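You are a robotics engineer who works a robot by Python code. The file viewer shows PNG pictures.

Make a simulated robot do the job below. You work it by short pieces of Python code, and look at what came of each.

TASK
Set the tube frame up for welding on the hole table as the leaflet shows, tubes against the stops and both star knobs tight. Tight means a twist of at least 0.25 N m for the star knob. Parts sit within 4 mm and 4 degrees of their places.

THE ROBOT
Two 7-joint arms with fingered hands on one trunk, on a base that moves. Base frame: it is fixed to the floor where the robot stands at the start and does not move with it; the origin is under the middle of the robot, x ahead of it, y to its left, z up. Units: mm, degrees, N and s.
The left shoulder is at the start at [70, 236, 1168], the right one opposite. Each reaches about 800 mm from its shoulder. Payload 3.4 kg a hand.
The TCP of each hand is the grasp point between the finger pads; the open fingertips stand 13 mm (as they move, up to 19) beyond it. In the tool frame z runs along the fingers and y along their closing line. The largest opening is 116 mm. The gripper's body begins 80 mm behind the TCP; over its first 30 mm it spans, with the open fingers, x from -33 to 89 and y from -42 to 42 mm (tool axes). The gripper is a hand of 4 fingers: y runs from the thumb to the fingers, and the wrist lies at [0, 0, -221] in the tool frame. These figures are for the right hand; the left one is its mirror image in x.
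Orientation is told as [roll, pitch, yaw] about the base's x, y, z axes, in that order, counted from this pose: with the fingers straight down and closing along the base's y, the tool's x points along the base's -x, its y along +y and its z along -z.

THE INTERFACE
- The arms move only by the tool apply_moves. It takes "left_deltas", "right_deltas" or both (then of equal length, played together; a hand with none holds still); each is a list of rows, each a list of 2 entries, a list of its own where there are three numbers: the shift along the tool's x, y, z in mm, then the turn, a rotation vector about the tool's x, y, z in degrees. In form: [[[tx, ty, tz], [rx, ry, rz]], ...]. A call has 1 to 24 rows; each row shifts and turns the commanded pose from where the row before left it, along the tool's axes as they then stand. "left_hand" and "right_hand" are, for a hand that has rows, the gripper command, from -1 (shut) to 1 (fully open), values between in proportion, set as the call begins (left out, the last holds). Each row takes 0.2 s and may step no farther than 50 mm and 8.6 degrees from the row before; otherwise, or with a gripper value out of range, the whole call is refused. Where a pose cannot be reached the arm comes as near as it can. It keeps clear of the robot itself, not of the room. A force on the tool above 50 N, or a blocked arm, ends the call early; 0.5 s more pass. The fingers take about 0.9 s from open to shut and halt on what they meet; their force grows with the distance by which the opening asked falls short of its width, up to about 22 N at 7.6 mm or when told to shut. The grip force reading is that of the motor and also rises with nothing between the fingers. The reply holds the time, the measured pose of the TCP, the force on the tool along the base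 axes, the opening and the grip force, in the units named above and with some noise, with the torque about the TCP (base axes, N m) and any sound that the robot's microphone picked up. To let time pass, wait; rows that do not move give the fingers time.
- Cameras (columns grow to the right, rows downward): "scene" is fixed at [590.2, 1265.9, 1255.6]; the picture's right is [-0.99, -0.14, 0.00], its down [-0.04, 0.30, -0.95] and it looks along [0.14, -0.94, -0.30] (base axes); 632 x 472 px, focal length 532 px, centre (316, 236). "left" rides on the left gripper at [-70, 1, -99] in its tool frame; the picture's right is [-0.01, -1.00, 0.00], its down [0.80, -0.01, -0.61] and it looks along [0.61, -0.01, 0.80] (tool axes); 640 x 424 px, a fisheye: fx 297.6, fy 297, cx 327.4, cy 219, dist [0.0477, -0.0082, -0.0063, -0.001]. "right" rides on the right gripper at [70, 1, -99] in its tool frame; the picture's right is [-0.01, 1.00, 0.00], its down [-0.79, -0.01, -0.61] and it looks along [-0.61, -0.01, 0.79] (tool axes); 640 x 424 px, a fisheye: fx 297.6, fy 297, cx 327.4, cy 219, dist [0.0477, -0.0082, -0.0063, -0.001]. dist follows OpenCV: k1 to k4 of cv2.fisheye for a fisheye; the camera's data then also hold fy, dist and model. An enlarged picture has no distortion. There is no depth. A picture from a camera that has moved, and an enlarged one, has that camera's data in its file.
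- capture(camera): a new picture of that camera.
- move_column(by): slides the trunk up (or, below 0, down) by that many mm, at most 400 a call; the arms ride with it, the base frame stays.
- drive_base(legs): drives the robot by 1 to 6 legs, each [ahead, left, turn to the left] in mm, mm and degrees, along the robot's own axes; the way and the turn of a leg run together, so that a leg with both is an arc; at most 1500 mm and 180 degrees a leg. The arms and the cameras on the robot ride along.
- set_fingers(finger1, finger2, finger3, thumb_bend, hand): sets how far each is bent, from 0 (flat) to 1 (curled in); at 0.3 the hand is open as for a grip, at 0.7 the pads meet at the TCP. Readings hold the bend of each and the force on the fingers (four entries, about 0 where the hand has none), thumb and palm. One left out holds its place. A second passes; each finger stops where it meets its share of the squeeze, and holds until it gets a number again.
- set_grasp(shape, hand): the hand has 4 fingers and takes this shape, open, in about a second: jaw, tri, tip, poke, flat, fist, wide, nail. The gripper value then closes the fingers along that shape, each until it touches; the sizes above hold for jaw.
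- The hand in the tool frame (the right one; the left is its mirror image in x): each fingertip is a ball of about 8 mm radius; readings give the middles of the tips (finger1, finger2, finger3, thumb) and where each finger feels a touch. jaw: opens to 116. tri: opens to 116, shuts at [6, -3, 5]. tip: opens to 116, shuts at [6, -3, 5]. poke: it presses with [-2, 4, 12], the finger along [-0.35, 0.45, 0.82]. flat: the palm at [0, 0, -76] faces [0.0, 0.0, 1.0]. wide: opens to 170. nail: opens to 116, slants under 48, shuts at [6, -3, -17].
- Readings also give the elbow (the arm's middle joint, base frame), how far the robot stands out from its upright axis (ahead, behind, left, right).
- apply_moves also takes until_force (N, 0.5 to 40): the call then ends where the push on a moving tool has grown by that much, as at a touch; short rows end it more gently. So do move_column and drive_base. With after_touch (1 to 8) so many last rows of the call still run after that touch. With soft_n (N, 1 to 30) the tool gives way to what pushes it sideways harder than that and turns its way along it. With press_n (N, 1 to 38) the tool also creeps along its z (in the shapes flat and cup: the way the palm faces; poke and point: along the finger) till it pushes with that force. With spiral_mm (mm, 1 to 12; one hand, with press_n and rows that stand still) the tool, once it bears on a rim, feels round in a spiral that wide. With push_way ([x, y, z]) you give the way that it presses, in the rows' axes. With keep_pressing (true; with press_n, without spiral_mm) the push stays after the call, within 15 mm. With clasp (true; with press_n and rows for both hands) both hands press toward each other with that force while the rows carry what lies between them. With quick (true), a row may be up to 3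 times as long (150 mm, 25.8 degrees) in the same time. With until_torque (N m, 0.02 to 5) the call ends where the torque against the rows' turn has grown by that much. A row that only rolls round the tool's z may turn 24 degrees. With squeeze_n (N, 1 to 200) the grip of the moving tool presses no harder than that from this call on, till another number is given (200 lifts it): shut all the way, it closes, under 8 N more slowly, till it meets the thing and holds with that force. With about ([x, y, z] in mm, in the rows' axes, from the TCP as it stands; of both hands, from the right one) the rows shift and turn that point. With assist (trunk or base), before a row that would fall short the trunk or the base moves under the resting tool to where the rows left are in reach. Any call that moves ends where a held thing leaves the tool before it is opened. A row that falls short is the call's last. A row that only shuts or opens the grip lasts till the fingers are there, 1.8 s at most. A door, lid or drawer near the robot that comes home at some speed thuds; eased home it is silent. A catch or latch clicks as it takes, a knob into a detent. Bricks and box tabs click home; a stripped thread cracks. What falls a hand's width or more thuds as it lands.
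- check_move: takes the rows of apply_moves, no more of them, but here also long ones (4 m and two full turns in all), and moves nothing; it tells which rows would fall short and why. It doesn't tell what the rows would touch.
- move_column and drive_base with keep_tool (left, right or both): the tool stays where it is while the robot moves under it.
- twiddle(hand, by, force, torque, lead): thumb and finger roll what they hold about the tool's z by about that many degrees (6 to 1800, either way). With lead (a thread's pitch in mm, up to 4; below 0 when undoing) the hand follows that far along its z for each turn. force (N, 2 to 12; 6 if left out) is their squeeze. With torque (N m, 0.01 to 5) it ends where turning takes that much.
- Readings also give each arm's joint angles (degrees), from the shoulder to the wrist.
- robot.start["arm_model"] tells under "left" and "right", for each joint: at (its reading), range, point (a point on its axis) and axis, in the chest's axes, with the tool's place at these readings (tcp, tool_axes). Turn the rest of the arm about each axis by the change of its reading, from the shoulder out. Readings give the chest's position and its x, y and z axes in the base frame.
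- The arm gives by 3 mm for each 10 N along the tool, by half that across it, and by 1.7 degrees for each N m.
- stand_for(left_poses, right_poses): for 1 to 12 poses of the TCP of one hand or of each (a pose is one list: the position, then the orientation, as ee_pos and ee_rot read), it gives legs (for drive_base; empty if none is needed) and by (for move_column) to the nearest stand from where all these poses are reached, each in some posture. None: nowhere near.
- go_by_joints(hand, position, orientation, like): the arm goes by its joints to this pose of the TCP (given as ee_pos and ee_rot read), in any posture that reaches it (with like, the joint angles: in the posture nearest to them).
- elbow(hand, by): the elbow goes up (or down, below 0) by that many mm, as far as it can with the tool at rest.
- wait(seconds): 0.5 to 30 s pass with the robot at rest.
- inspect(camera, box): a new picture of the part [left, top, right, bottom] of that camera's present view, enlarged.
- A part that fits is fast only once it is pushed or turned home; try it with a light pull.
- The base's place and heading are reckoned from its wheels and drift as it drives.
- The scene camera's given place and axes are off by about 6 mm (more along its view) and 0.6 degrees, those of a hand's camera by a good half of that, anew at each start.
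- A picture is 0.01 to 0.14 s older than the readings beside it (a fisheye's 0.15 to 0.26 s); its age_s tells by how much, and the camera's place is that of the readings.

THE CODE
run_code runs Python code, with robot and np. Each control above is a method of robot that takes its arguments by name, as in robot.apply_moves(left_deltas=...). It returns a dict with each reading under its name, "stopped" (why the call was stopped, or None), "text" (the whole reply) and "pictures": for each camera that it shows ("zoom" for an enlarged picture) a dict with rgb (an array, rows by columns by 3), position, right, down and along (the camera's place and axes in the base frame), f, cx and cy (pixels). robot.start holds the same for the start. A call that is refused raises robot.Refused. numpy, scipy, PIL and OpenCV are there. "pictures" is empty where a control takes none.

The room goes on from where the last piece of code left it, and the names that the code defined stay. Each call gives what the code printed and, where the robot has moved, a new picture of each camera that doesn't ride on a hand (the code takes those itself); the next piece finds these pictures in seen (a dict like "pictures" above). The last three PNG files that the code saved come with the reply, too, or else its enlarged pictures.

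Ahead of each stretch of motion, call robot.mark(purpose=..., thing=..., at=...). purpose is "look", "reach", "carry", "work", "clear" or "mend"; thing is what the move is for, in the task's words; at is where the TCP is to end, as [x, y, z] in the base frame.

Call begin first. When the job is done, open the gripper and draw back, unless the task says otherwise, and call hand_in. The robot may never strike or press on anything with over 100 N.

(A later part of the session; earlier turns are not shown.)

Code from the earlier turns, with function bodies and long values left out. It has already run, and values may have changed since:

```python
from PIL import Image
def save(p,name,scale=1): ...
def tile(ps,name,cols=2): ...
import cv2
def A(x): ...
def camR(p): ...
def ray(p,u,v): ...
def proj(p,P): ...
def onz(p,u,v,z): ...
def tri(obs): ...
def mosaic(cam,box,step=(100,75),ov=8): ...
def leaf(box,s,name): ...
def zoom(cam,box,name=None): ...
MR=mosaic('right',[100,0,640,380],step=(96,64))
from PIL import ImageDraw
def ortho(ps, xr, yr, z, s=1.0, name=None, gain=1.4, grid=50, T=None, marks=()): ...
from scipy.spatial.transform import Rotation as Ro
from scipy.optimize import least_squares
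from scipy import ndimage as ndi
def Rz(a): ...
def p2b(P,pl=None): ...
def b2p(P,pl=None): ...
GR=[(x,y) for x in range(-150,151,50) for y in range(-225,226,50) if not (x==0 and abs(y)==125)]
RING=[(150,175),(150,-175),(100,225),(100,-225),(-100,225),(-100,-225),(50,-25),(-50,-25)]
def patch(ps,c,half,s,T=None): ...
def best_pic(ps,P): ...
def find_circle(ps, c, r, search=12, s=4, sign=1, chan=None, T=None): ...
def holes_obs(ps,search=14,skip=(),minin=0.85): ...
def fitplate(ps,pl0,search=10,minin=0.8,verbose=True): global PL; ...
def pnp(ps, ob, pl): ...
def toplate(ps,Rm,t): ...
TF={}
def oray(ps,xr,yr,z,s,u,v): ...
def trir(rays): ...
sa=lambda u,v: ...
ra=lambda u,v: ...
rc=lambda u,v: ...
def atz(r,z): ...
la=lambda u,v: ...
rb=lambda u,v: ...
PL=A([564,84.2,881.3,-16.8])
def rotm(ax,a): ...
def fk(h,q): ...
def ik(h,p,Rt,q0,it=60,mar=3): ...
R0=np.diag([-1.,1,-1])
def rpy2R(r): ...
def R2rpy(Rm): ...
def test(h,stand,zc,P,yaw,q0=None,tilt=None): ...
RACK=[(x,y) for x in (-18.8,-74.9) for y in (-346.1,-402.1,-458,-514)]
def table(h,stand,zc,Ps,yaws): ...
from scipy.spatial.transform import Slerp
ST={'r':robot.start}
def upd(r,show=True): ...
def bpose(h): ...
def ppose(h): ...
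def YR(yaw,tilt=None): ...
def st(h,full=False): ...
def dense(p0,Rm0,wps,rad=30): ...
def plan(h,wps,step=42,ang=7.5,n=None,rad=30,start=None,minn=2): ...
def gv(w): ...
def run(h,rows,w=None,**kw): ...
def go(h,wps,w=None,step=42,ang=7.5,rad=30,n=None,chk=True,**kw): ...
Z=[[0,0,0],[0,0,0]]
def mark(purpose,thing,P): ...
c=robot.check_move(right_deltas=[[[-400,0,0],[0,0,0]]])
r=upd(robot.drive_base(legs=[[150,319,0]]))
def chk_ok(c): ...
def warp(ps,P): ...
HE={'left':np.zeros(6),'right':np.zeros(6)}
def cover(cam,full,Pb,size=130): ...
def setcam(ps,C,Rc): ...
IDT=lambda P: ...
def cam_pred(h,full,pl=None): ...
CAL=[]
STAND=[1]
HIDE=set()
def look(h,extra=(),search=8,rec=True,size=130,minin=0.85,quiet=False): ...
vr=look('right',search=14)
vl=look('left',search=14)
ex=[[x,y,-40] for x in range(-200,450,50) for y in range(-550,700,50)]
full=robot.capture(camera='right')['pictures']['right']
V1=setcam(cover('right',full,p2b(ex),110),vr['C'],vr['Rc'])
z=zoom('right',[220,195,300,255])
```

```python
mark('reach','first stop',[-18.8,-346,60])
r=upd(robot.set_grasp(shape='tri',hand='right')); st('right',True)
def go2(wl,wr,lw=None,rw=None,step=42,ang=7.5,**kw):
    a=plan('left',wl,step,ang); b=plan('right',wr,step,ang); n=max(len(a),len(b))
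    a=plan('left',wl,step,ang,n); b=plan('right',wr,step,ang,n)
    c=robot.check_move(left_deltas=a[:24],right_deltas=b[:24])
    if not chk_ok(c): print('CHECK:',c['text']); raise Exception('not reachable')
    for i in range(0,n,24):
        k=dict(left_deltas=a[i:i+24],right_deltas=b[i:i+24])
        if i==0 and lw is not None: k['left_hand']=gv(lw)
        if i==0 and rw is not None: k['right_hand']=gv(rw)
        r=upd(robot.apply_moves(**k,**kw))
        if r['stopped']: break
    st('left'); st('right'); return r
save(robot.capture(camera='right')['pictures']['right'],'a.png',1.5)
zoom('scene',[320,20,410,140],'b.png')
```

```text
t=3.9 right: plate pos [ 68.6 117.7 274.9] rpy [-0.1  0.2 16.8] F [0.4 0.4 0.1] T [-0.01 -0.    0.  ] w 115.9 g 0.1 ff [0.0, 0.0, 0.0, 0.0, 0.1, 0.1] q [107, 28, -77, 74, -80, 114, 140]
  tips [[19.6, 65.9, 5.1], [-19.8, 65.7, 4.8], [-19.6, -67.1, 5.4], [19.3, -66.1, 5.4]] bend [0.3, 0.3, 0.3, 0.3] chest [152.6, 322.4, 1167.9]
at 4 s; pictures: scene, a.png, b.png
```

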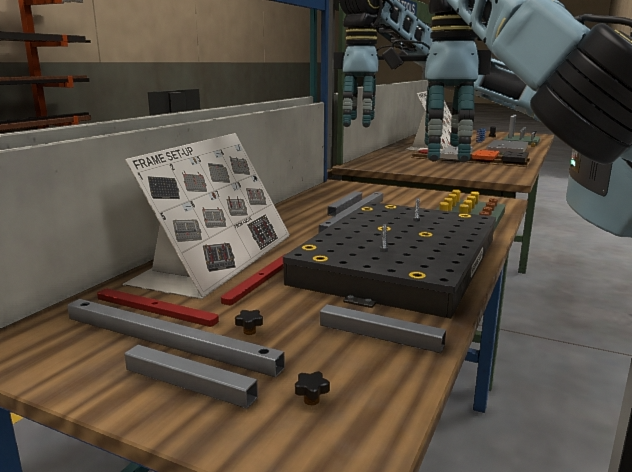

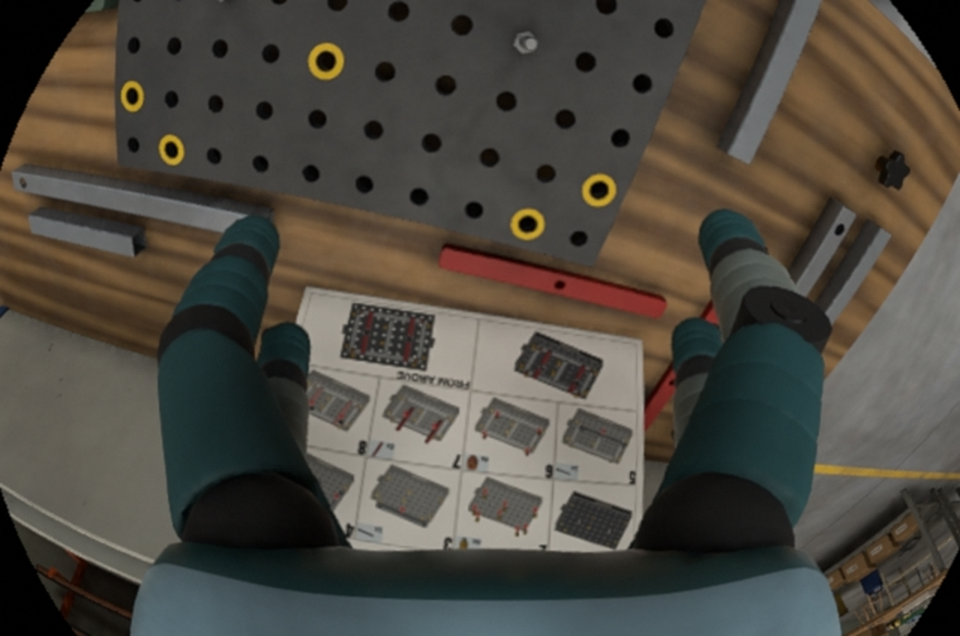

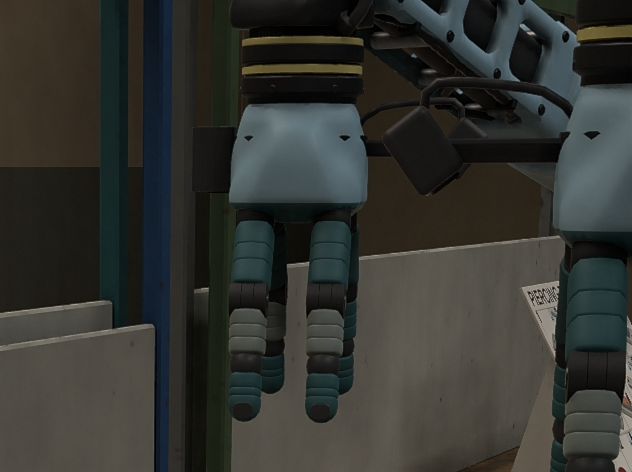

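```python
r=go2([([-60,540,250],YR(0))],[([-18.8,-330,75],YR(90))],rw=42)
st('right',True)
v=look('right',extra=[[x,y,-4] for x,y in RACK]); vl=look('left')
save(v['full'],'a.png',1.5); zoom('scene',[400,100,520,230],'b.png')
```

```text
t=8.1 left: plate pos [-61.6 541.  252.2] rpy [0.1 0.2 0.2] F [ 0.5 -0.5 -0.6] T [-0.05  0.03 -0.05] w 115.9 g 0.3 ff [0.0, 0.0, 0.0, 0.1, 0.0, 0.0] q [115, 49, -93, 79, -77, 109, -75]
t=8.1 right: plate pos [ -18.7 -327.7   74. ] rpy [-0.3 -0.1 89.9] F [-0.6  0.5 -0.3] T [-0.02  0.02  0.02] w 41.5 g 0.1 ff [0.0, 0.0, 0.0, 0.0, 0.0, 0.0] q [99, 111, -95, 108, -92, 94, 14]
t=8.1 right: plate pos [ -18.7 -327.7   74. ] rpy [-0.3 -0.1 89.9] F [-0.6  0.5 -0.3] T [-0.02  0.02  0.02] w 41.5 g 0.1 ff [0.0, 0.0, 0.0, 0.0, 0.0, 0.0] q [99, 111, -95, 108, -92, 94, 14]
  tips [[18.9, 28.8, 4.6], [-19.1, 29.8, 4.7], [-18.5, -29.1, 4.7], [19.1, -29.5, 5.2]] bend [0.55, 0.55, 0.55, 0.56] chest [151.2, 322.9, 1169.4]
look right: 13 holes rms 0.02 cam [ -24.6 -397.3  171. ] vs pred [-3.84  2.04 -2.31] rot [-0.12  0.03 -0.42]
look left: 28 holes rms 0.03 cam [ 12.3 538.1 351.2] vs pred [ 4.2  -2.76  1.1 ] rot [ 0.04  0.08 -0.1 ]
at 8 s; pictures: scene, a.png, b.png
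```

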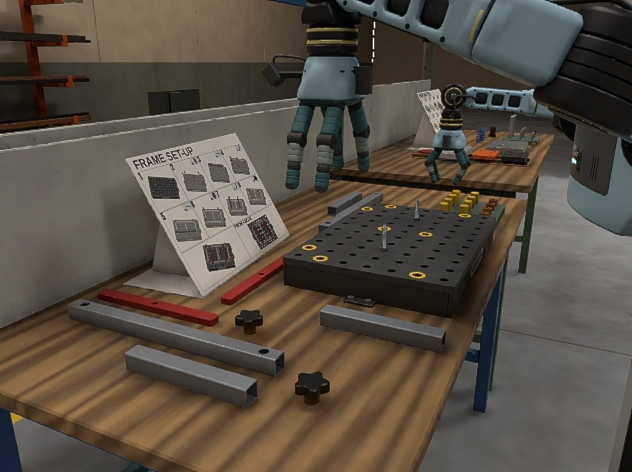

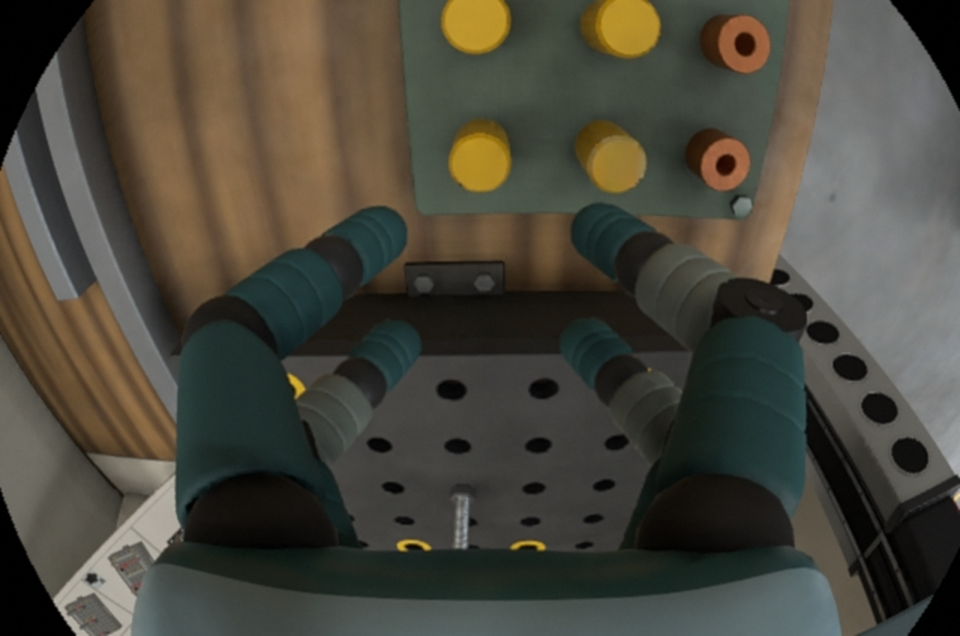

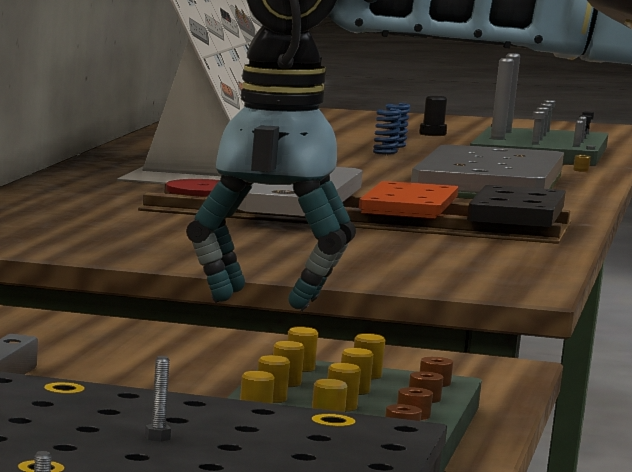

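```python
PLS={1:PL.copy()}
def calib(verbose=True,use=None):
    global PL
    cal=CAL if use is None else use
    stands=sorted({c['stand'] for c in cal}|{STAND[0]})
    for s_ in stands: PLS.setdefault(s_,PL.copy())
    x0=np.r_[HE['left'],HE['right'],np.concatenate([PLS[s_] for s_ in stands])]
    def res(x,split=False):
        he={'left':x[:6],'right':x[6:12]}; out=[]
        for c in cal:
            i=stands.index(c['stand']); pl=x[12+4*i:16+4*i]; e=he[c['h']]
            C=b2p(c['Cb']+c['Rb']@e[3:],pl); Rc=Rz(-pl[3])@c['Rb']@Ro.from_rotvec(e[:3],degrees=True).as_matrix()
            out.append(np.r_[(c['C']-C)/0.5,Ro.from_matrix(c['Rc']@Rc.T).as_rotvec(degrees=True)/0.12])
        if split: return out
        pri=np.r_[x[:3]/0.4,x[3:6]/3,x[6:9]/0.4,x[9:12]/3,(x[12:]-x0[12:])/100]
        return np.r_[np.concatenate(out),pri,np.concatenate([[0]]+[f(x,stands) for f in EXTRA])]
    f=least_squares(res,x0,loss='soft_l1',f_scale=2)
    HE['left']=f.x[:6]; HE['right']=f.x[6:12]
    for i,s_ in enumerate(stands): PLS[s_]=f.x[12+4*i:16+4*i]
    PL=PLS[STAND[0]].copy()
    if verbose:
        print('PL',PL.round(2),'HE L',HE['left'].round(2),'R',HE['right'].round(2))
        for c,o in list(zip(cal,res(f.x,True)))[-verbose*8:]: print('  ',c['h'],c['C'].round(),(o[:3]*.5).round(2),(o[3:]*.12).round(2))
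EXTRA=[]
calib()
def toolcam(h):
    # camera pose in the tool frame: nominal (from data) + correction
    Cs=[];Rs=[]
    for c in CAL:
        if c['h']==h: p,Rm=c['tool']; Cs.append(Rm.T@(c['Cb']-p)); Rs.append(Rm.T@c['Rb'])
    C=np.median(Cs,0); Rc=Ro.from_matrix(Rs).mean().as_matrix()
    return C+Rc@HE[h][3:],Rc@Ro.from_rotvec(HE[h][:3],degrees=True).as_matrix()
for h in HE: print(h,toolcam(h)[0].round(2))
def tool_from_cam(h,v):
    C,Rc=toolcam(h); Rt=v['Rc']@Rc.T; return v['C']-Rt@C,Rt
p,Rt=tool_from_cam('right',v); print(p,R2rpy(Rt),ppose('right')[0])
for x,y in RACK[:2]+RACK[4:6]:
    for z in (-4,):
        print(x,y,find_circle(v['ps'],[x,y,z],10.5,3,sign=-1,chan=[.5,.5,-0.5],T=IDT))
ortho(v['ps'],(-150,20),(-450,-300),-4,6,'a.png',grid=10,gain=1.2,marks=[(x,y,12) for x,y in RACK])
# fingertips in the tool frame
Cc,Rc=toolcam('right'); full=robot.capture(camera='right')['pictures']['right']
pb,Rb=bpose('right'); tips=A(ST['r']['right_fingertips'])
pt=setcam(cover('right',full,pb+tips@Rb.T,110)+[zoom('right',[220,110,420,310])],Cc,Rc)
ortho(pt[-1:],(-45,45),(-60,60),4.8,8,'b.png',grid=10,marks=[(t[0],t[1],8) for t in tips]);
```

```text
PL [564.7   82.92 881.99 -16.55] HE L [-0.02  0.11 -0.1   2.57 -1.24 -2.36] R [ 0.12 -0.13  0.11  1.22  0.07  1.38]
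   right [  1.  99. 372.] [-0.03  0.19  0.53] [-0.07 -0.01 -0.01]
   left [-98. 414. 371.] [-0.6   0.71 -0.62] [-0.05 -0.07  0.  ]
   right [ -25. -397.  171.] [ 0.16  0.   -0.57] [-0.    0.07 -0.  ]
   left [ 12. 538. 351.] [ 0.42 -1.19  0.67] [0.06 0.06 0.01]
left [-72.1   -2.2  -99.91]
right [ 69.87   1.59 -97.51]
[ -22.18895491 -327.3079764    73.58666565] [-2.35214825e-01 -8.00185461e-02  8.96587323e+01] [ -21.16347769 -326.57349986   73.31405566]
-18.8 -346.1 (array([ -18.9715656 , -346.45994831,   -4.        ]), np.float64(12.33918294110238), np.float64(0.6111111111111112))
-18.8 -402.1 (array([ -18.95399366, -401.95340397,   -4.        ]), np.float64(12.314248749783664), np.float64(0.8333333333333334))
-74.9 -346.1 (array([ -75.31950997, -345.47851555,   -4.        ]), np.float64(11.387761643903376), np.float64(0.5555555555555556))
-74.9 -402.1 (array([ -75.55561001, -402.04067145,   -4.        ]), np.float64(11.57479760794255), np.float64(0.5555555555555556))
at 8 s; pictures: a.png, b.png
```

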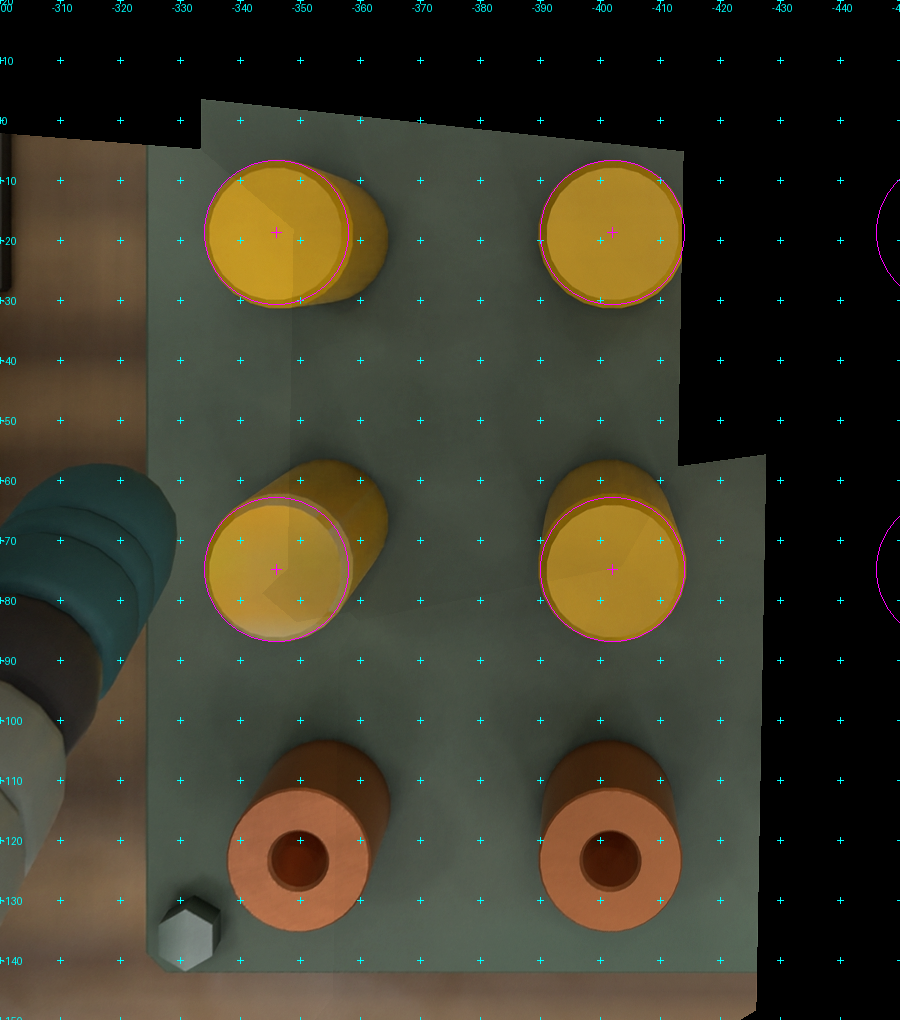

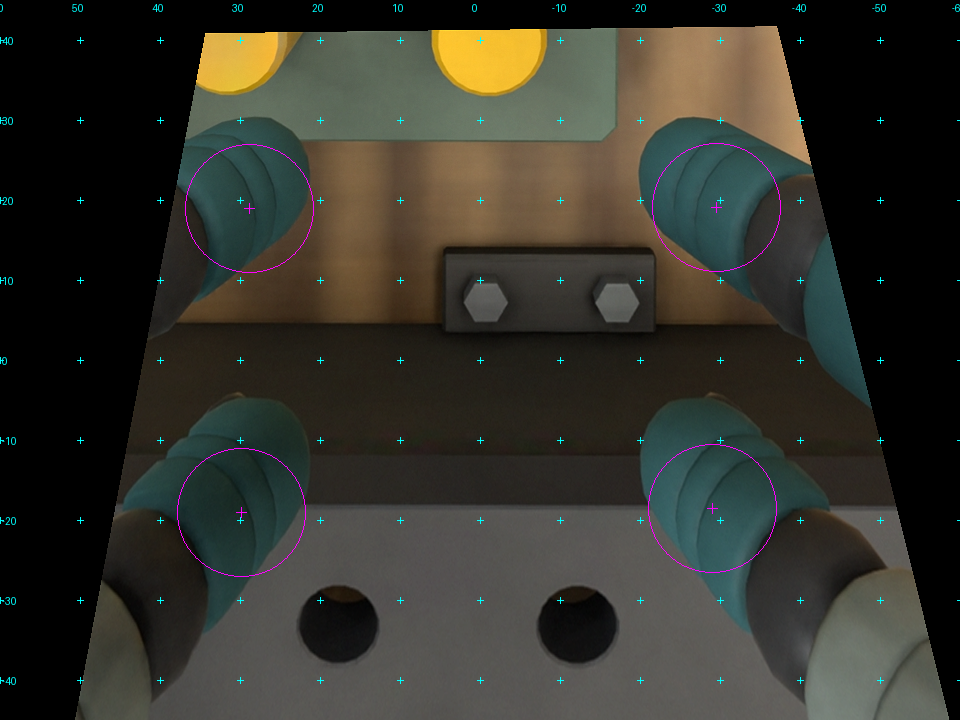

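```python
GP={'right':A([19,-0.2,4.8]),'left':A([-19,0,4.8])}
def tcp(h,P,Rm,g=None): return A(P)-Rm@(GP[h] if g is None else A(g))
RACK=[(x,y) for y in (-346.1,-402.1,-458,-514) for x in (-19,-75)]
RS=YR(45)
x,y=RACK[0]
mark('reach','first stop',tcp('right',[x,y,-18],RS))
go('right',[(tcp('right',[x,y,22],RS),RS),(tcp('right',[x,y,-18],RS),RS)],rad=15,step=30)
v=look('right',extra=[[x,y,-4]]); save(v['full'],'a.png',1.5); st('right',True)
zoom('scene',[425,140,515,225],'b.png')
```

```text
t=10.4 right: plate pos [  -7.3 -336.3  -13.2] rpy [-0.   0.4 45.1] F [ 0.7  0.4 -0.3] T [-0.   -0.02  0.  ] w 41.5 g 0.1 ff [0.0, 0.0, 0.0, 0.1, 0.1, 0.0] q [91, 107, -104, 101, -93, 78, 57]
look: too few holes 2
t=10.4 right: plate pos [  -7.3 -336.3  -13.2] rpy [-0.   0.4 45.1] F [ 0.7  0.4 -0.3] T [-0.   -0.02  0.  ] w 41.5 g 0.1 ff [0.0, 0.0, 0.0, 0.1, 0.1, 0.0] q [91, 107, -104, 101, -93, 78, 57]
  tips [[18.9, 28.8, 4.6], [-19.1, 29.8, 4.7], [-18.5, -29.1, 4.7], [19.1, -29.5, 5.2]] bend [0.55, 0.55, 0.55, 0.56] chest [151.4, 321.1, 1165.0]
at 10 s; pictures: scene, a.png, b.png
```

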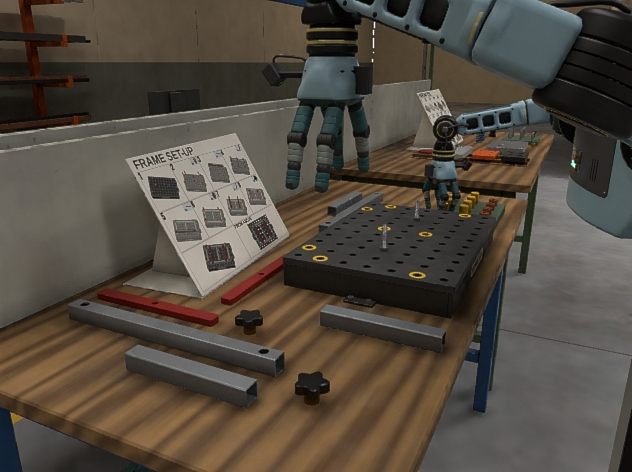

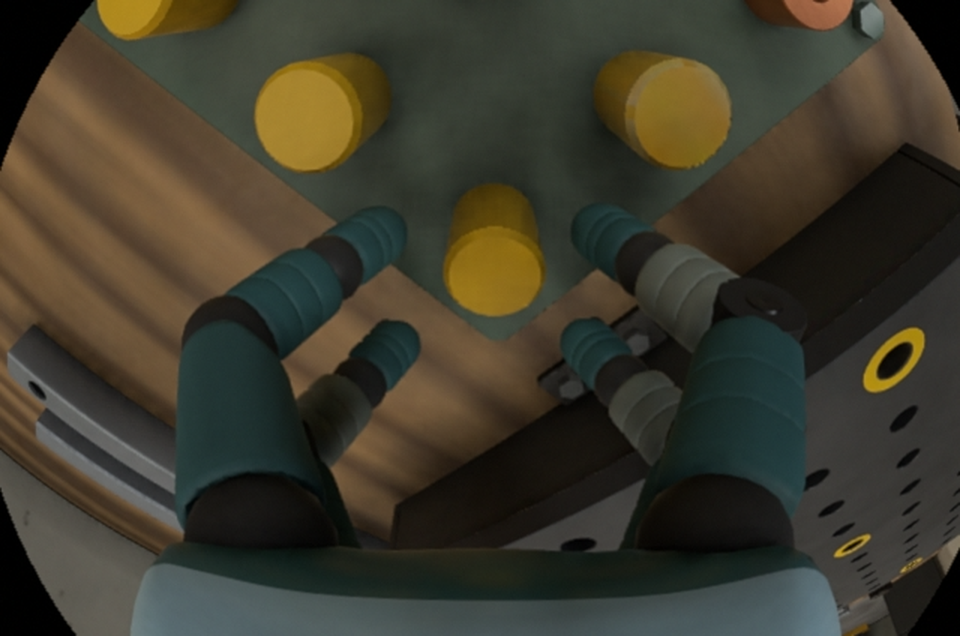

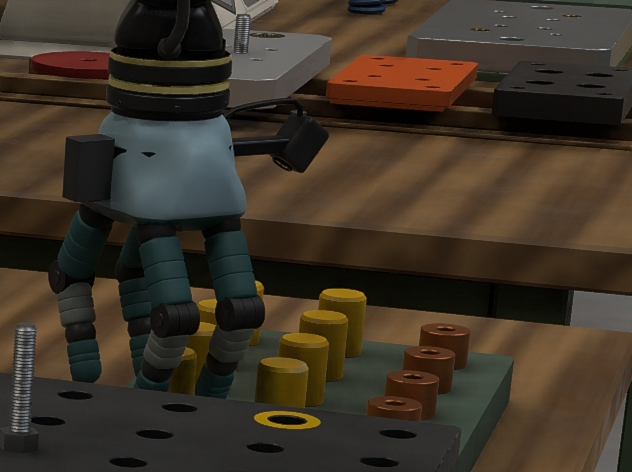

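```python
def toolview(h,box=(250,80,410,260)):
    Cc,Rc=toolcam(h); return setcam([zoom(h,box)],Cc,Rc)
def topcircle(pt,c,z,r=11.0,search=6):
    # inner edge of the chamfer: bright top, darker chamfer
    return find_circle(pt,[c[0],c[1],z],r,search,s=8,sign=-1,chan=[.5,.5,0],T=IDT)
pt=toolview('right'); f=topcircle(pt,(16,0),-9.2); print(f)
ortho(pt,(-10,60),(-40,40),-9.2,10,'a.png',grid=10,gain=1.3,marks=[(f[0][0],f[0][1],f[1])])
p,Rm=ppose('right'); print('stop by reading, tool frame',Rm.T@(A([-19,-346.1,-4])-p))
c=robot.capture(camera='right'); print(c.keys())
c=robot.check_move(right_deltas=[Z]); print(c['text']); pb,Rb=bpose('right'); print(pb+A(ST['r']['right_fingertips'])@Rb.T)
```

```text
(array([17.04353089,  2.07121857, -9.2       ]), np.float64(10.599810739229477), np.float64(0.7638888888888888))
stop by reading, tool frame [15.2331022   1.3981015  -9.07981936]
dict_keys(['stopped', 'text', 'taken', 'pictures'])
every row is in reach
right fingertips at the last pose, as now bent (base frame): [[432.0, -220.0, 864.0], [465.0, -202.0, 864.0], [493.0, -253.0, 863.0], [459.0, -271.0, 863.0]]
[[ 431.49200527 -221.17651856  864.33205792]
 [ 464.37524049 -202.10902245  863.96677246]
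 [ 492.04341398 -254.10942782  863.97096122]
 [ 459.22047061 -272.46066719  863.73346879]]
at 10 s; pictures: scene, a.png
```

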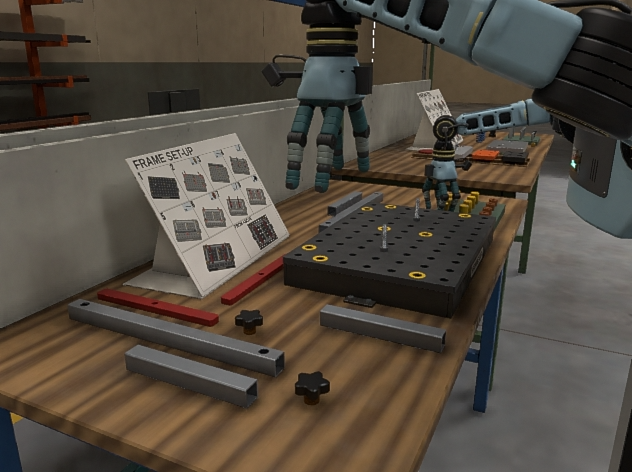

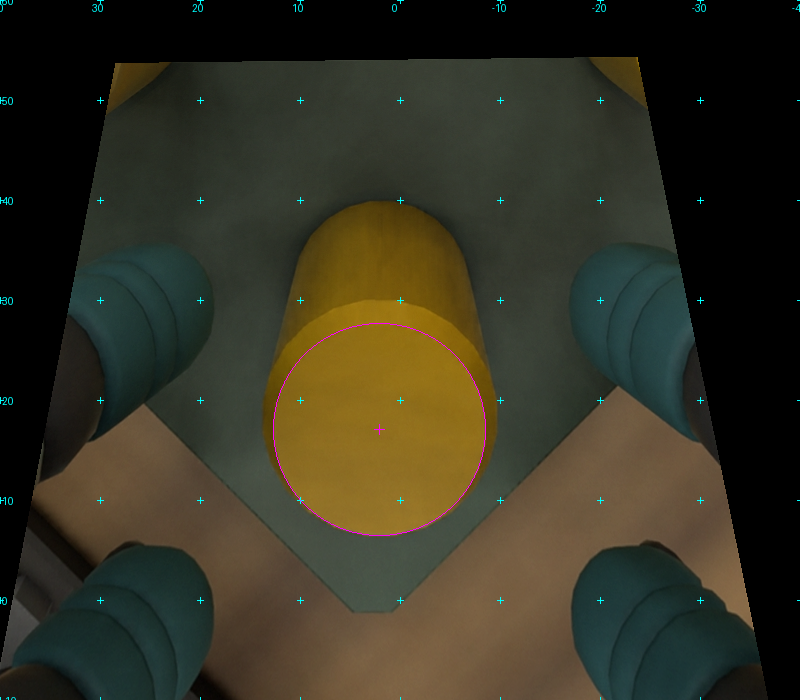

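```python
print(robot.capture(camera='right')['taken'],pt[0].get('age_s'))
def settle(s=0.5): return upd(robot.wait(seconds=s))
settle(); st('right')
pt=toolview('right'); f=topcircle(pt,(16,0),-9.2); print(f)
p,Rm=ppose('right'); print('stop by reading, tool frame',Rm.T@(A([-19,-346.1,-4])-p))
rng=np.random.default_rng(0)
def cmdpose(h,n=8):
    tips=A(ST['r'][h+'_fingertips']); X=[];Y=[]
    for i in range(n):
        d=rng.uniform(-1,1,3)*[60,60,60]+[0,0,-40]
        if i%2: d=-prev+rng.uniform(-1,1,3)+[0,0,-80]
        prev=d
        c=robot.check_move(**{h+'_deltas':[[d.tolist(),[0,0,0]]]})
        k=[k for k in c if 'fingertips' in k and k.startswith(h)][0]
        X.append(tips+d); Y.append(A(c[k]))
    X=np.vstack(X);Y=np.vstack(Y); mx=X.mean(0);my=Y.mean(0)
    Rm=Ro.align_vectors(Y-my,X-mx)[0].as_matrix(); p=my-Rm@mx
    return b2p(p),Rz(-PL[3])@Rm
import time
for i in range(3):
    t0=time.time(); p,Rm=cmdpose('right'); print(p.round(2),R2rpy(Rm).round(2),time.time()-t0)
```

```text
0.196
t=10.9 right: plate pos [  -7.1 -336.2  -13.2] rpy [ 0.   0.3 45.2] F [-0.3 -0.4  0.5] T [-0.01  0.01  0.  ] w 41.5 g 0.1 ff [0.1, 0.1, 0.1, 0.1, 0.1, 0.0] q [91, 107, -104, 102, -93, 78, 56]
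(array([15.61607863,  2.25487054, -9.2       ]), np.float64(10.913784997828568), np.float64(0.7638888888888888))
stop by reading, tool frame [15.52593045  1.48092729 -9.10477594]
[  -7.15 -335.1   -13.78] [ 0.23  0.1  45.21] 0.6438806056976318
[  -7.17 -335.3   -13.76] [ 0.09  0.28 45.08] 0.5918750762939453
[  -7.23 -335.24  -13.73] [ 0.07  0.23 45.23] 0.8202953338623047
at 11 s; pictures: scene, 253_zoom.png
```

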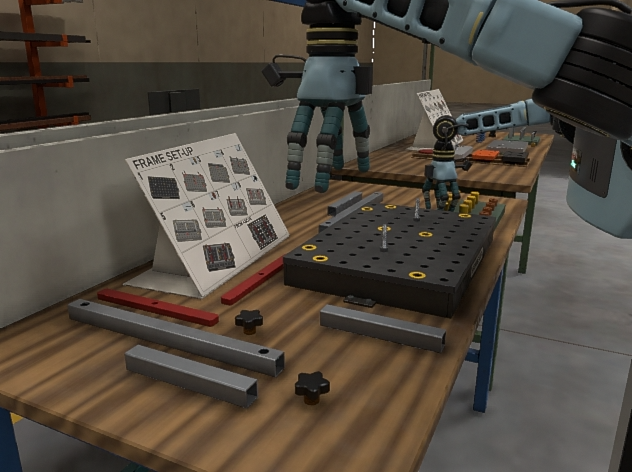

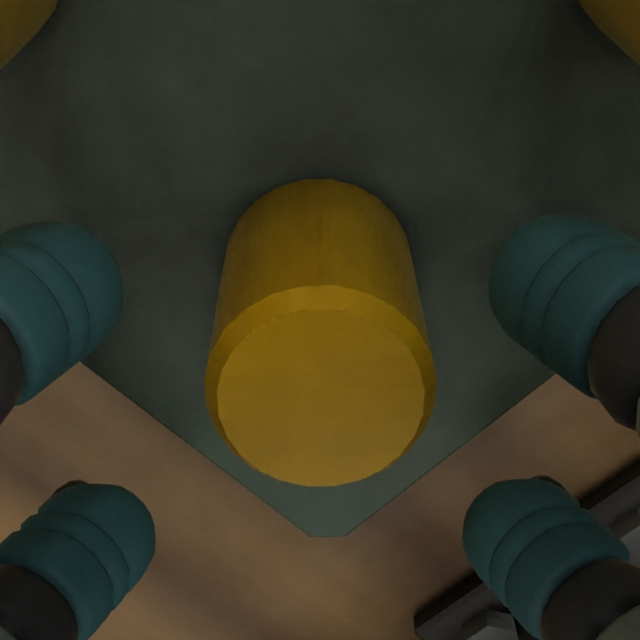

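```python
_plan=plan
def plan(h,wps,step=42,ang=7.5,n=None,rad=30,start=None,minn=2):
    return _plan(h,wps,step,ang,n,rad,start or cmdpose(h),minn)
run('right',[[[-4.0,1.5,0],[0,0,0]]]); st('right')
run('right',[Z],w=10); st('right',True); print(ST['r']['text'][-900:])
settle(); st('right')
pt=toolview('right'); f=topcircle(pt,(19,0),-9.2); print(f); save(pt[0],'a.png')
```

```text
t=11.6 right: plate pos [  -5.6 -332.3  -13. ] rpy [ 0.   0.3 45.2] F [ 0.1 -0.1  0.4] T [ 0.01  0.02 -0.01] w 41.5 g 0.1 ff [0.1, 0.1, 0.0, 0.1, 0.1, 0.1] q [91, 106, -104, 102, -93, 78, 57]
t=12.7 right: plate pos [  -5.4 -332.   -13.6] rpy [ 0.1  0.2 45.2] F [-0.2 -0.9 -0.3] T [ 0.05 -0.02  0.01] w 20.1 g 22.4 ff [20.8, 0.0, 0.1, 0.1, 21.0, 0.1] q [91, 106, -104, 102, -93, 78, 57]
  tips [[18.8, 17.7, 3.8], [-18.5, 5.1, -0.9], [-18.0, -4.9, -1.3], [19.1, -16.5, 3.4]] bend [0.63, 0.73, 0.73, 0.63] chest [151.6, 321.0, 1165.0]

right_ee_pos: [465.0, -233.8, 868.4]
right_ee_rot: [0.1, 0.2, 28.7]
right_force: [-0.4, -0.8, -0.3]
right_mean force: [-0.36, -0.16, 0.1]
right_torque: [0.04, -0.03, 0.01]
right_width: 20.1
right_grasp_force: 22.4
right_shape: tri
right_bend: [0.63, 0.73, 0.73, 0.63]
right_finger forces: [20.8, 0.0, 0.1, 0.1, 21.0, 0.1]
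right_fingertips: [[18.8, 17.7, 3.8], [-18.5, 5.1, -0.9], [-18.0, -4.9, -1.3], [19.1, -16.5, 3.4]]
right_touch: [[18.5, 13.4, 4.4], -, -, [19.4, -10.9, 2.4]]
right_joint angles: [91.0, 106.2, -103.7, 101.8, -93.0, 77.7, 57.3]
right_elbow: [170.0, -182.4, 1159.0]
right joints allow a turn about the tool's z of: [110.0, -230.0]
trunk travel left (down, up): [-675.0, 265.0]
robot x, y, heading: [151.5, 323.5, 0.0]
stands out: [607.0, 263.0, 486.0, 620.0]
chest position: [151.6, 321.0, 1165.0]
chest axes: [[1.0, 0.0001, -0.0021], [-0.0001, 1.0, 0.001], [0.0021, -0.001, 1.0]]
t=13.2 right: plate pos [  -5.5 -331.9  -13.6] rpy [ 0.1  0.3 45.2] F [-0.5 -0.1 -0.3] T [ 0.   -0.01  0.01] w 19.4 g 22.2 ff [21.3, 0.1, 0.1, 0.1, 21.4, 0.0] q [91, 106, -104, 102, -93, 78, 57]
(array([19.69935045,  1.88264809, -9.2       ]), np.float64(10.961675049357584), np.float64(0.6944444444444444))
at 13 s; pictures: scene, a.png
```

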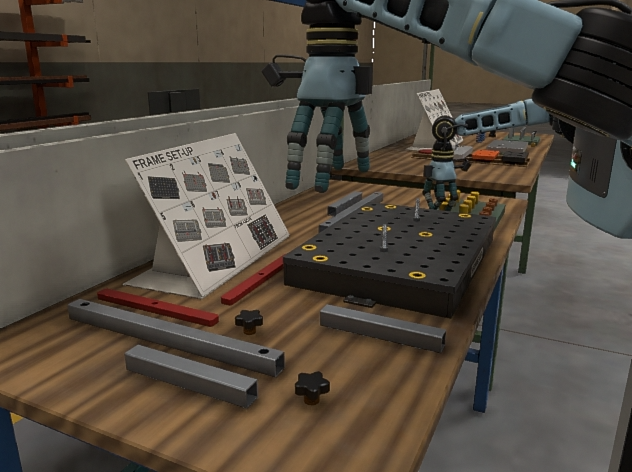

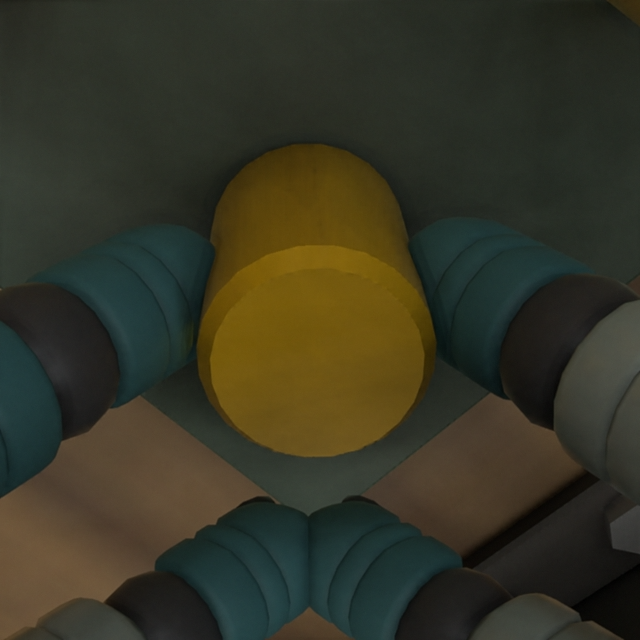

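```python
hx,hy=50,-25
mark('carry','first stop',tcp('right',[hx,hy,21],RS))
p0=cmdpose('right')[0]
go('right',[(p0+[0,0,45],RS,5),(p0+[5,30,135],RS,60),(tcp('right',[hx,hy,118],RS),RS,50),(tcp('right',[hx,hy,54],RS),RS)])
settle(); st('right',True)
v=look('right'); save(v['full'],'a.png',1.5)
SC=lambda ps:toplate(ps,*TF['scene'])
sc=robot.capture(camera='scene')['pictures']['scene']; scP=SC([sc])[0]
def szoom(P,half=40,name=None):
    u,v_=proj(scP,P); z=zoom('scene',[u-half*4/3,v_-half,u+half*4/3,v_+half],name); return SC([z])[0]
zs=szoom([hx,hy,30],36,'b.png')
pt=toolview('right'); f=topcircle(pt,(19,0),-9.2); print(f); save(pt[0],'c.png')
```

```text
t=17.3 right: plate pos [ 62.1 -11.9  60.3] rpy [ 0.1  0.  45. ] F [ 0.5  0.6 -1.1] T [ 0.01 -0.01 -0.04] w 18.9 g 22.3 ff [20.7, 0.1, 0.0, 0.1, 20.6, 0.0] q [93, 60, -94, 104, -89, 88, 105]
t=17.8 right: plate pos [ 62.9 -10.4  59.6] rpy [ 0.1  0.  45. ] F [-0.6 -0.3 -0.9] T [-0.01 -0.02 -0.01] w 18.9 g 21.7 ff [20.6, 0.0, 0.0, 0.1, 20.6, 0.0] q [93, 60, -94, 104, -89, 88, 106]
  tips [[18.8, 17.7, 3.8], [-18.7, 5.6, -1.0], [-17.7, -5.2, 0.3], [19.1, -16.5, 3.8]] bend [0.63, 0.72, 0.72, 0.63] chest [154.2, 323.2, 1168.6]
look right: 27 holes rms 0.08 cam [ 12.2 -60.8 157.2] vs pred [ 1.33 -0.05  0.38] rot [0.   0.04 0.02]
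(array([20.20736126,  1.38588857, -9.2       ]), np.float64(10.865791108860838), np.float64(0.7222222222222222))
at 18 s; pictures: scene, a.png, b.png, c.png
```

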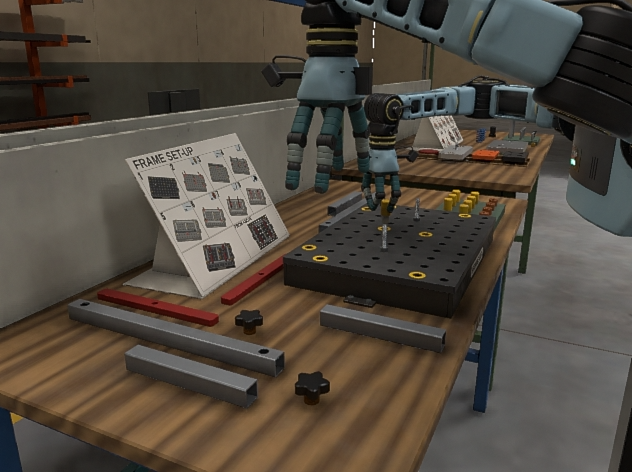

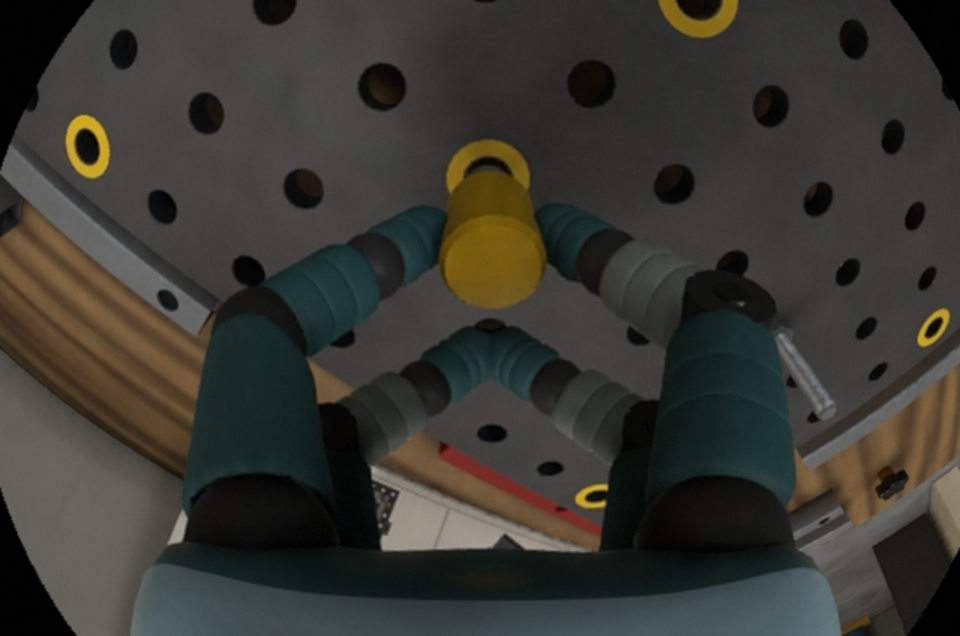

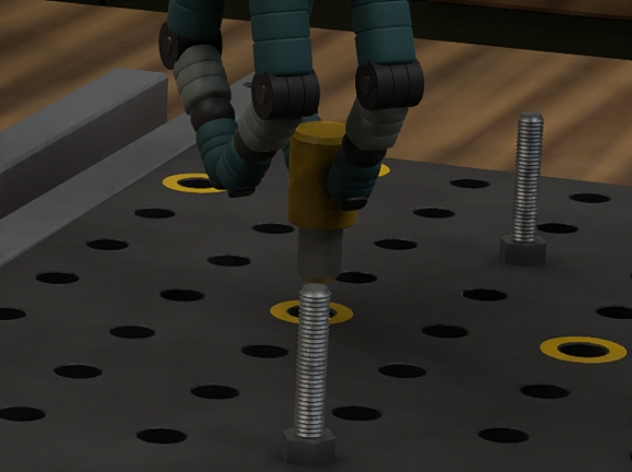

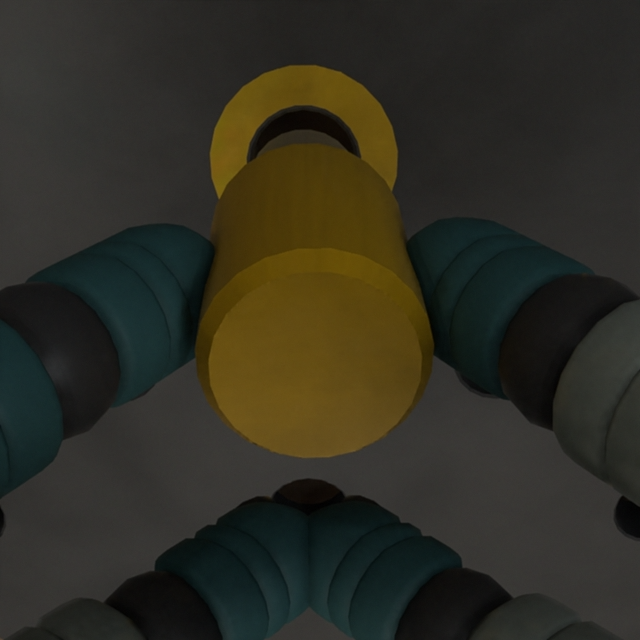

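```python
def overlay(p,circles=(),lines=(),name=None,scale=1.5,gain=1.5):
    I=Image.fromarray(np.clip(p['rgb']*gain,0,255).astype('uint8')); I=I.resize((int(I.width*scale),int(I.height*scale)),Image.LANCZOS); d=ImageDraw.Draw(I)
    an=np.linspace(0,2*np.pi,60)
    for c,r in circles:
        uv=proj(p,A(c)+r*np.stack([np.cos(an),np.sin(an),0*an],1))*scale
        for u,v_ in uv: d.ellipse([u-.6,v_-.6,u+.6,v_+.6],fill=(0,255,255))
    for a,b in lines:
        uv=proj(p,np.linspace(A(a),A(b),20))*scale; d.line([tuple(x) for x in uv],fill=(0,255,255))
    if name: I.save(name)
    return np.array(I)
def arcfit(ps,c,r,a0,span,chan,sign,srch=3,s=10,n=41):
    # fit the centre of an arc of known radius in the plane z=c[2]; angles in the plate frame
    c=A(c); an=np.radians(np.linspace(a0-span,a0+span,n)); U=np.stack([np.cos(an),np.sin(an),0*an],1)
    for sr in (srch,1.0):
        ds=np.arange(-sr-.5,sr+.5,1/s); P=c+U[:,None,:]*(r+ds)[None,:,None]
        g=warp(ps,P).astype(float)@A(chan); G=sign*ndi.gaussian_filter1d(g,1.5,axis=1,order=1); G[:,:4]=0; G[:,-4:]=0
        j=G.argmax(1); E=P[np.arange(n),j]
        f=least_squares(lambda q:np.hypot(E[:,0]-q[0],E[:,1]-q[1])-r,c[:2],loss='cauchy',f_scale=0.15); c=A([*f.x,c[2]])
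    return c,float(np.median(np.abs(f.fun)))
hv=setcam([pt[0]],v['C'],v['Rc'])
ptool,Rt=tool_from_cam('right',v); print('tool by camera',ptool.round(2))
f=find_circle(hv,ptool+Rt@A([20,1.4,-8.6]),11,3,s=8,sign=-1,chan=[.5,.5,0],T=IDT); print('top',f)
top=f[0]
hb=arcfit(hv,top-[0,0,35],12.4,225,55,[.5,.5,-1],-1); print('head bottom',hb)
pn=arcfit(hv,top-[0,0,55],7.75,225,35,[.3,.3,.3],-1,srch=1.5); print('pin',pn)
cs=[(top,11),(top-[0,0,1.5],12.4),(top-[0,0,35],12.4),(top-[0,0,55],7.75),(top-[0,0,57],6),([hx,hy,0],8.1),([hx,hy,0.3],15)]
overlay(hv[0],cs,name='a.png',gain=2.2); overlay(szoom([hx,hy,35],22),cs,name='b.png',scale=2,gain=2.2);
```

```text
tool by camera [ 63.21 -11.74  60.12]
top (array([ 48.18627297, -24.819742  ,  68.68468731]), np.float64(10.94119123643107), np.float64(0.7222222222222222))
head bottom (array([ 48.75789227, -25.30369834,  33.68468731]), 0.08786221731204336)
pin (array([ 48.84809674, -25.98212056,  13.68468731]), 0.010709897103556187)
at 18 s; pictures: a.png, b.png
```

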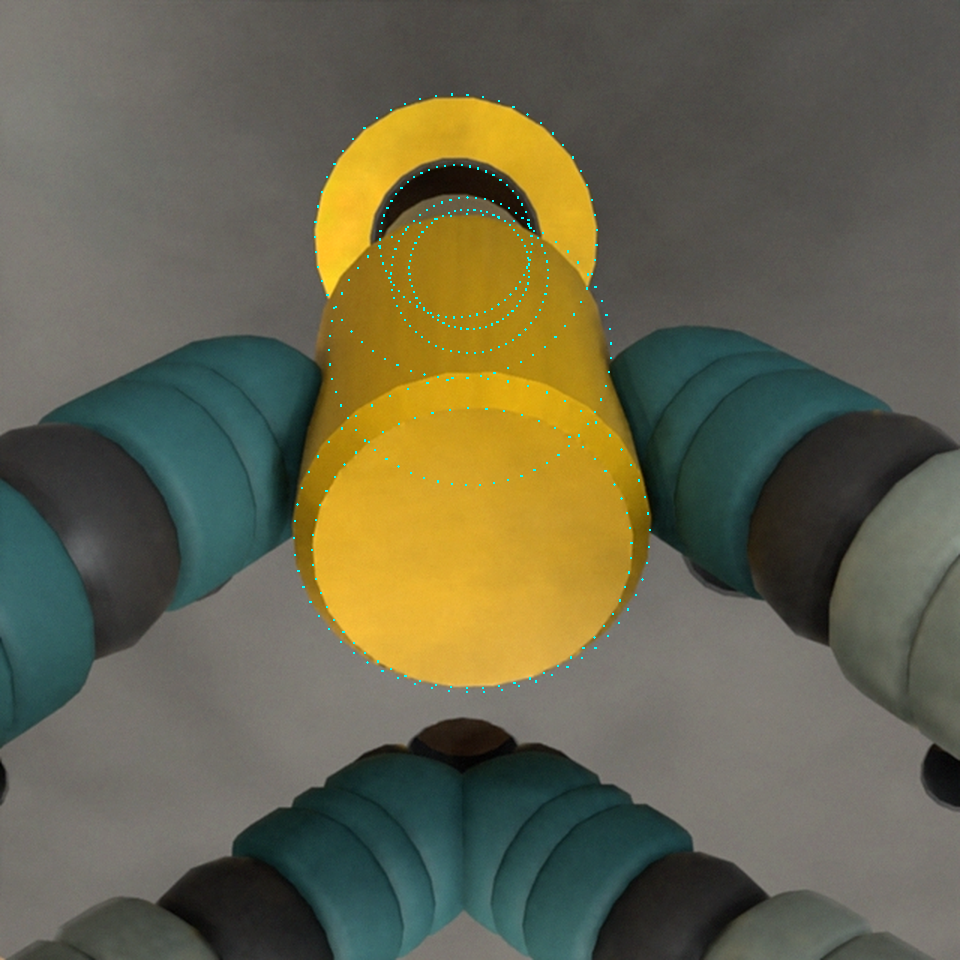

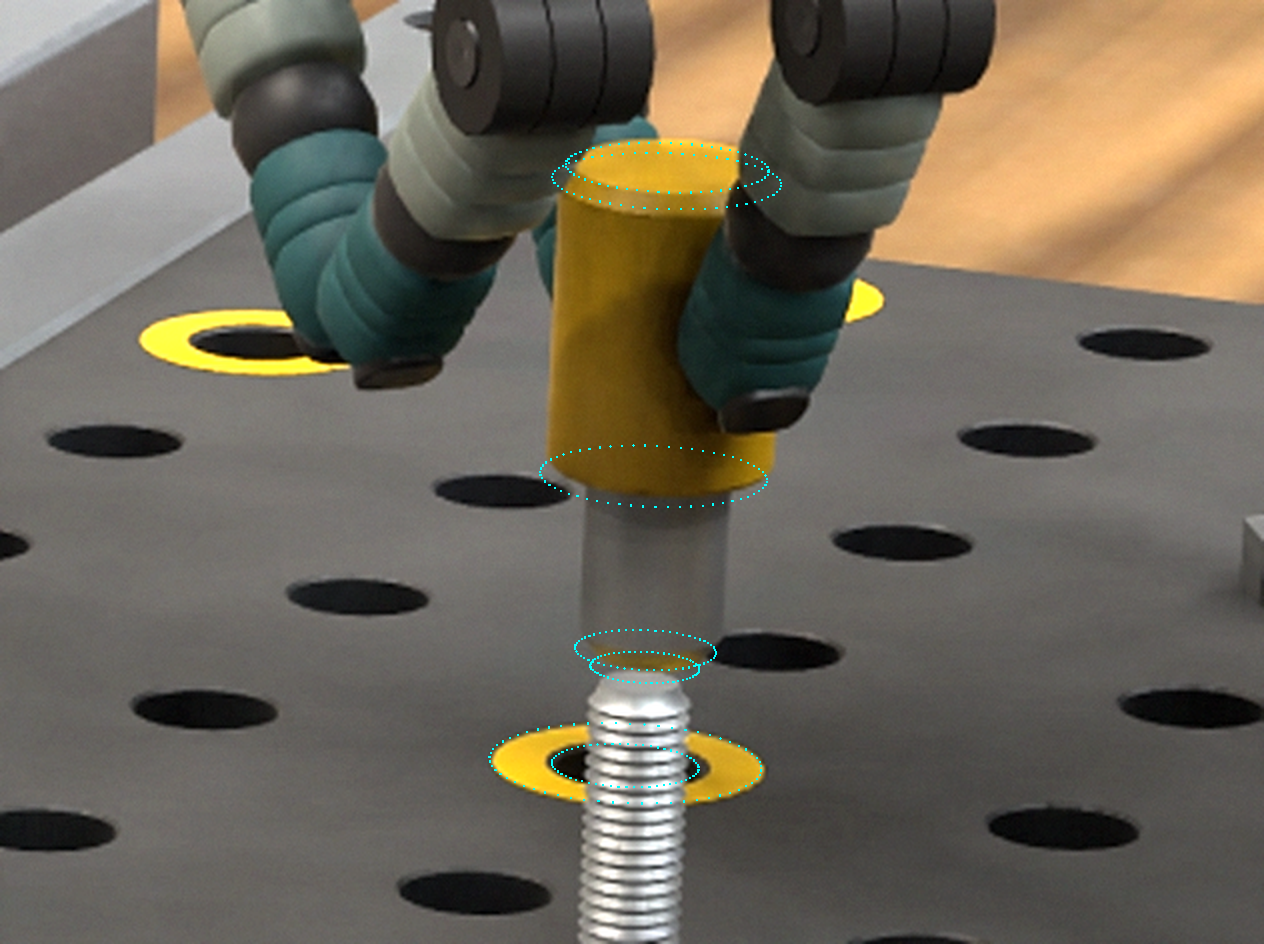

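```python
def rel(h,ds,Rm=None):
    # plate-frame shifts -> tool rows
    Rm=ppose(h)[1] if Rm is None else Rm
    return [[(Rm.T@A(d)).round(3).tolist(),[0,0,0]] for d in ds]
r=run('right',rel('right',[[1.7,1.1,-4],[0,0,-4],[0,0,-3],[0,0,-3],[0,0,-3]]+[[0,0,-4.5]]*3+[[0,0,-2]]*2+[[0,0,-1]]*3),until_force=5); st('right',True)
settle(); st('right')
szoom([hx,hy,25],30,'a.png'); print(cmdpose('right')[0])
```

```text
t=20.6 right: plate pos [ 64.4 -11.8  23.7] rpy [ 0.1  0.  45. ] F [-1.8  0.1  2.7] T [-0.05  0.05 -0.04] w 18.3 g 22.5 ff [21.3, 0.0, 0.0, 0.1, 20.6, 0.0] q [89, 60, -96, 103, -92, 84, 105]
  tips [[19.2, 16.8, 4.7], [-18.7, 5.6, -1.0], [-17.7, -5.2, 0.3], [19.5, -17.0, 4.0]] bend [0.64, 0.72, 0.72, 0.63] chest [152.2, 322.3, 1168.8]
t=21.1 right: plate pos [ 64.4 -11.7  23.6] rpy [ 0.1  0.1 45. ] F [-0.8  0.1  3. ] T [-0.06  0.05 -0.04] w 18.3 g 21.7 ff [21.5, 0.0, 0.0, 0.1, 20.8, 0.1] q [89, 59, -96, 103, -92, 84, 105]
[ 64.92655757 -10.32611298  22.06260602]
at 21 s; pictures: scene, a.png
```

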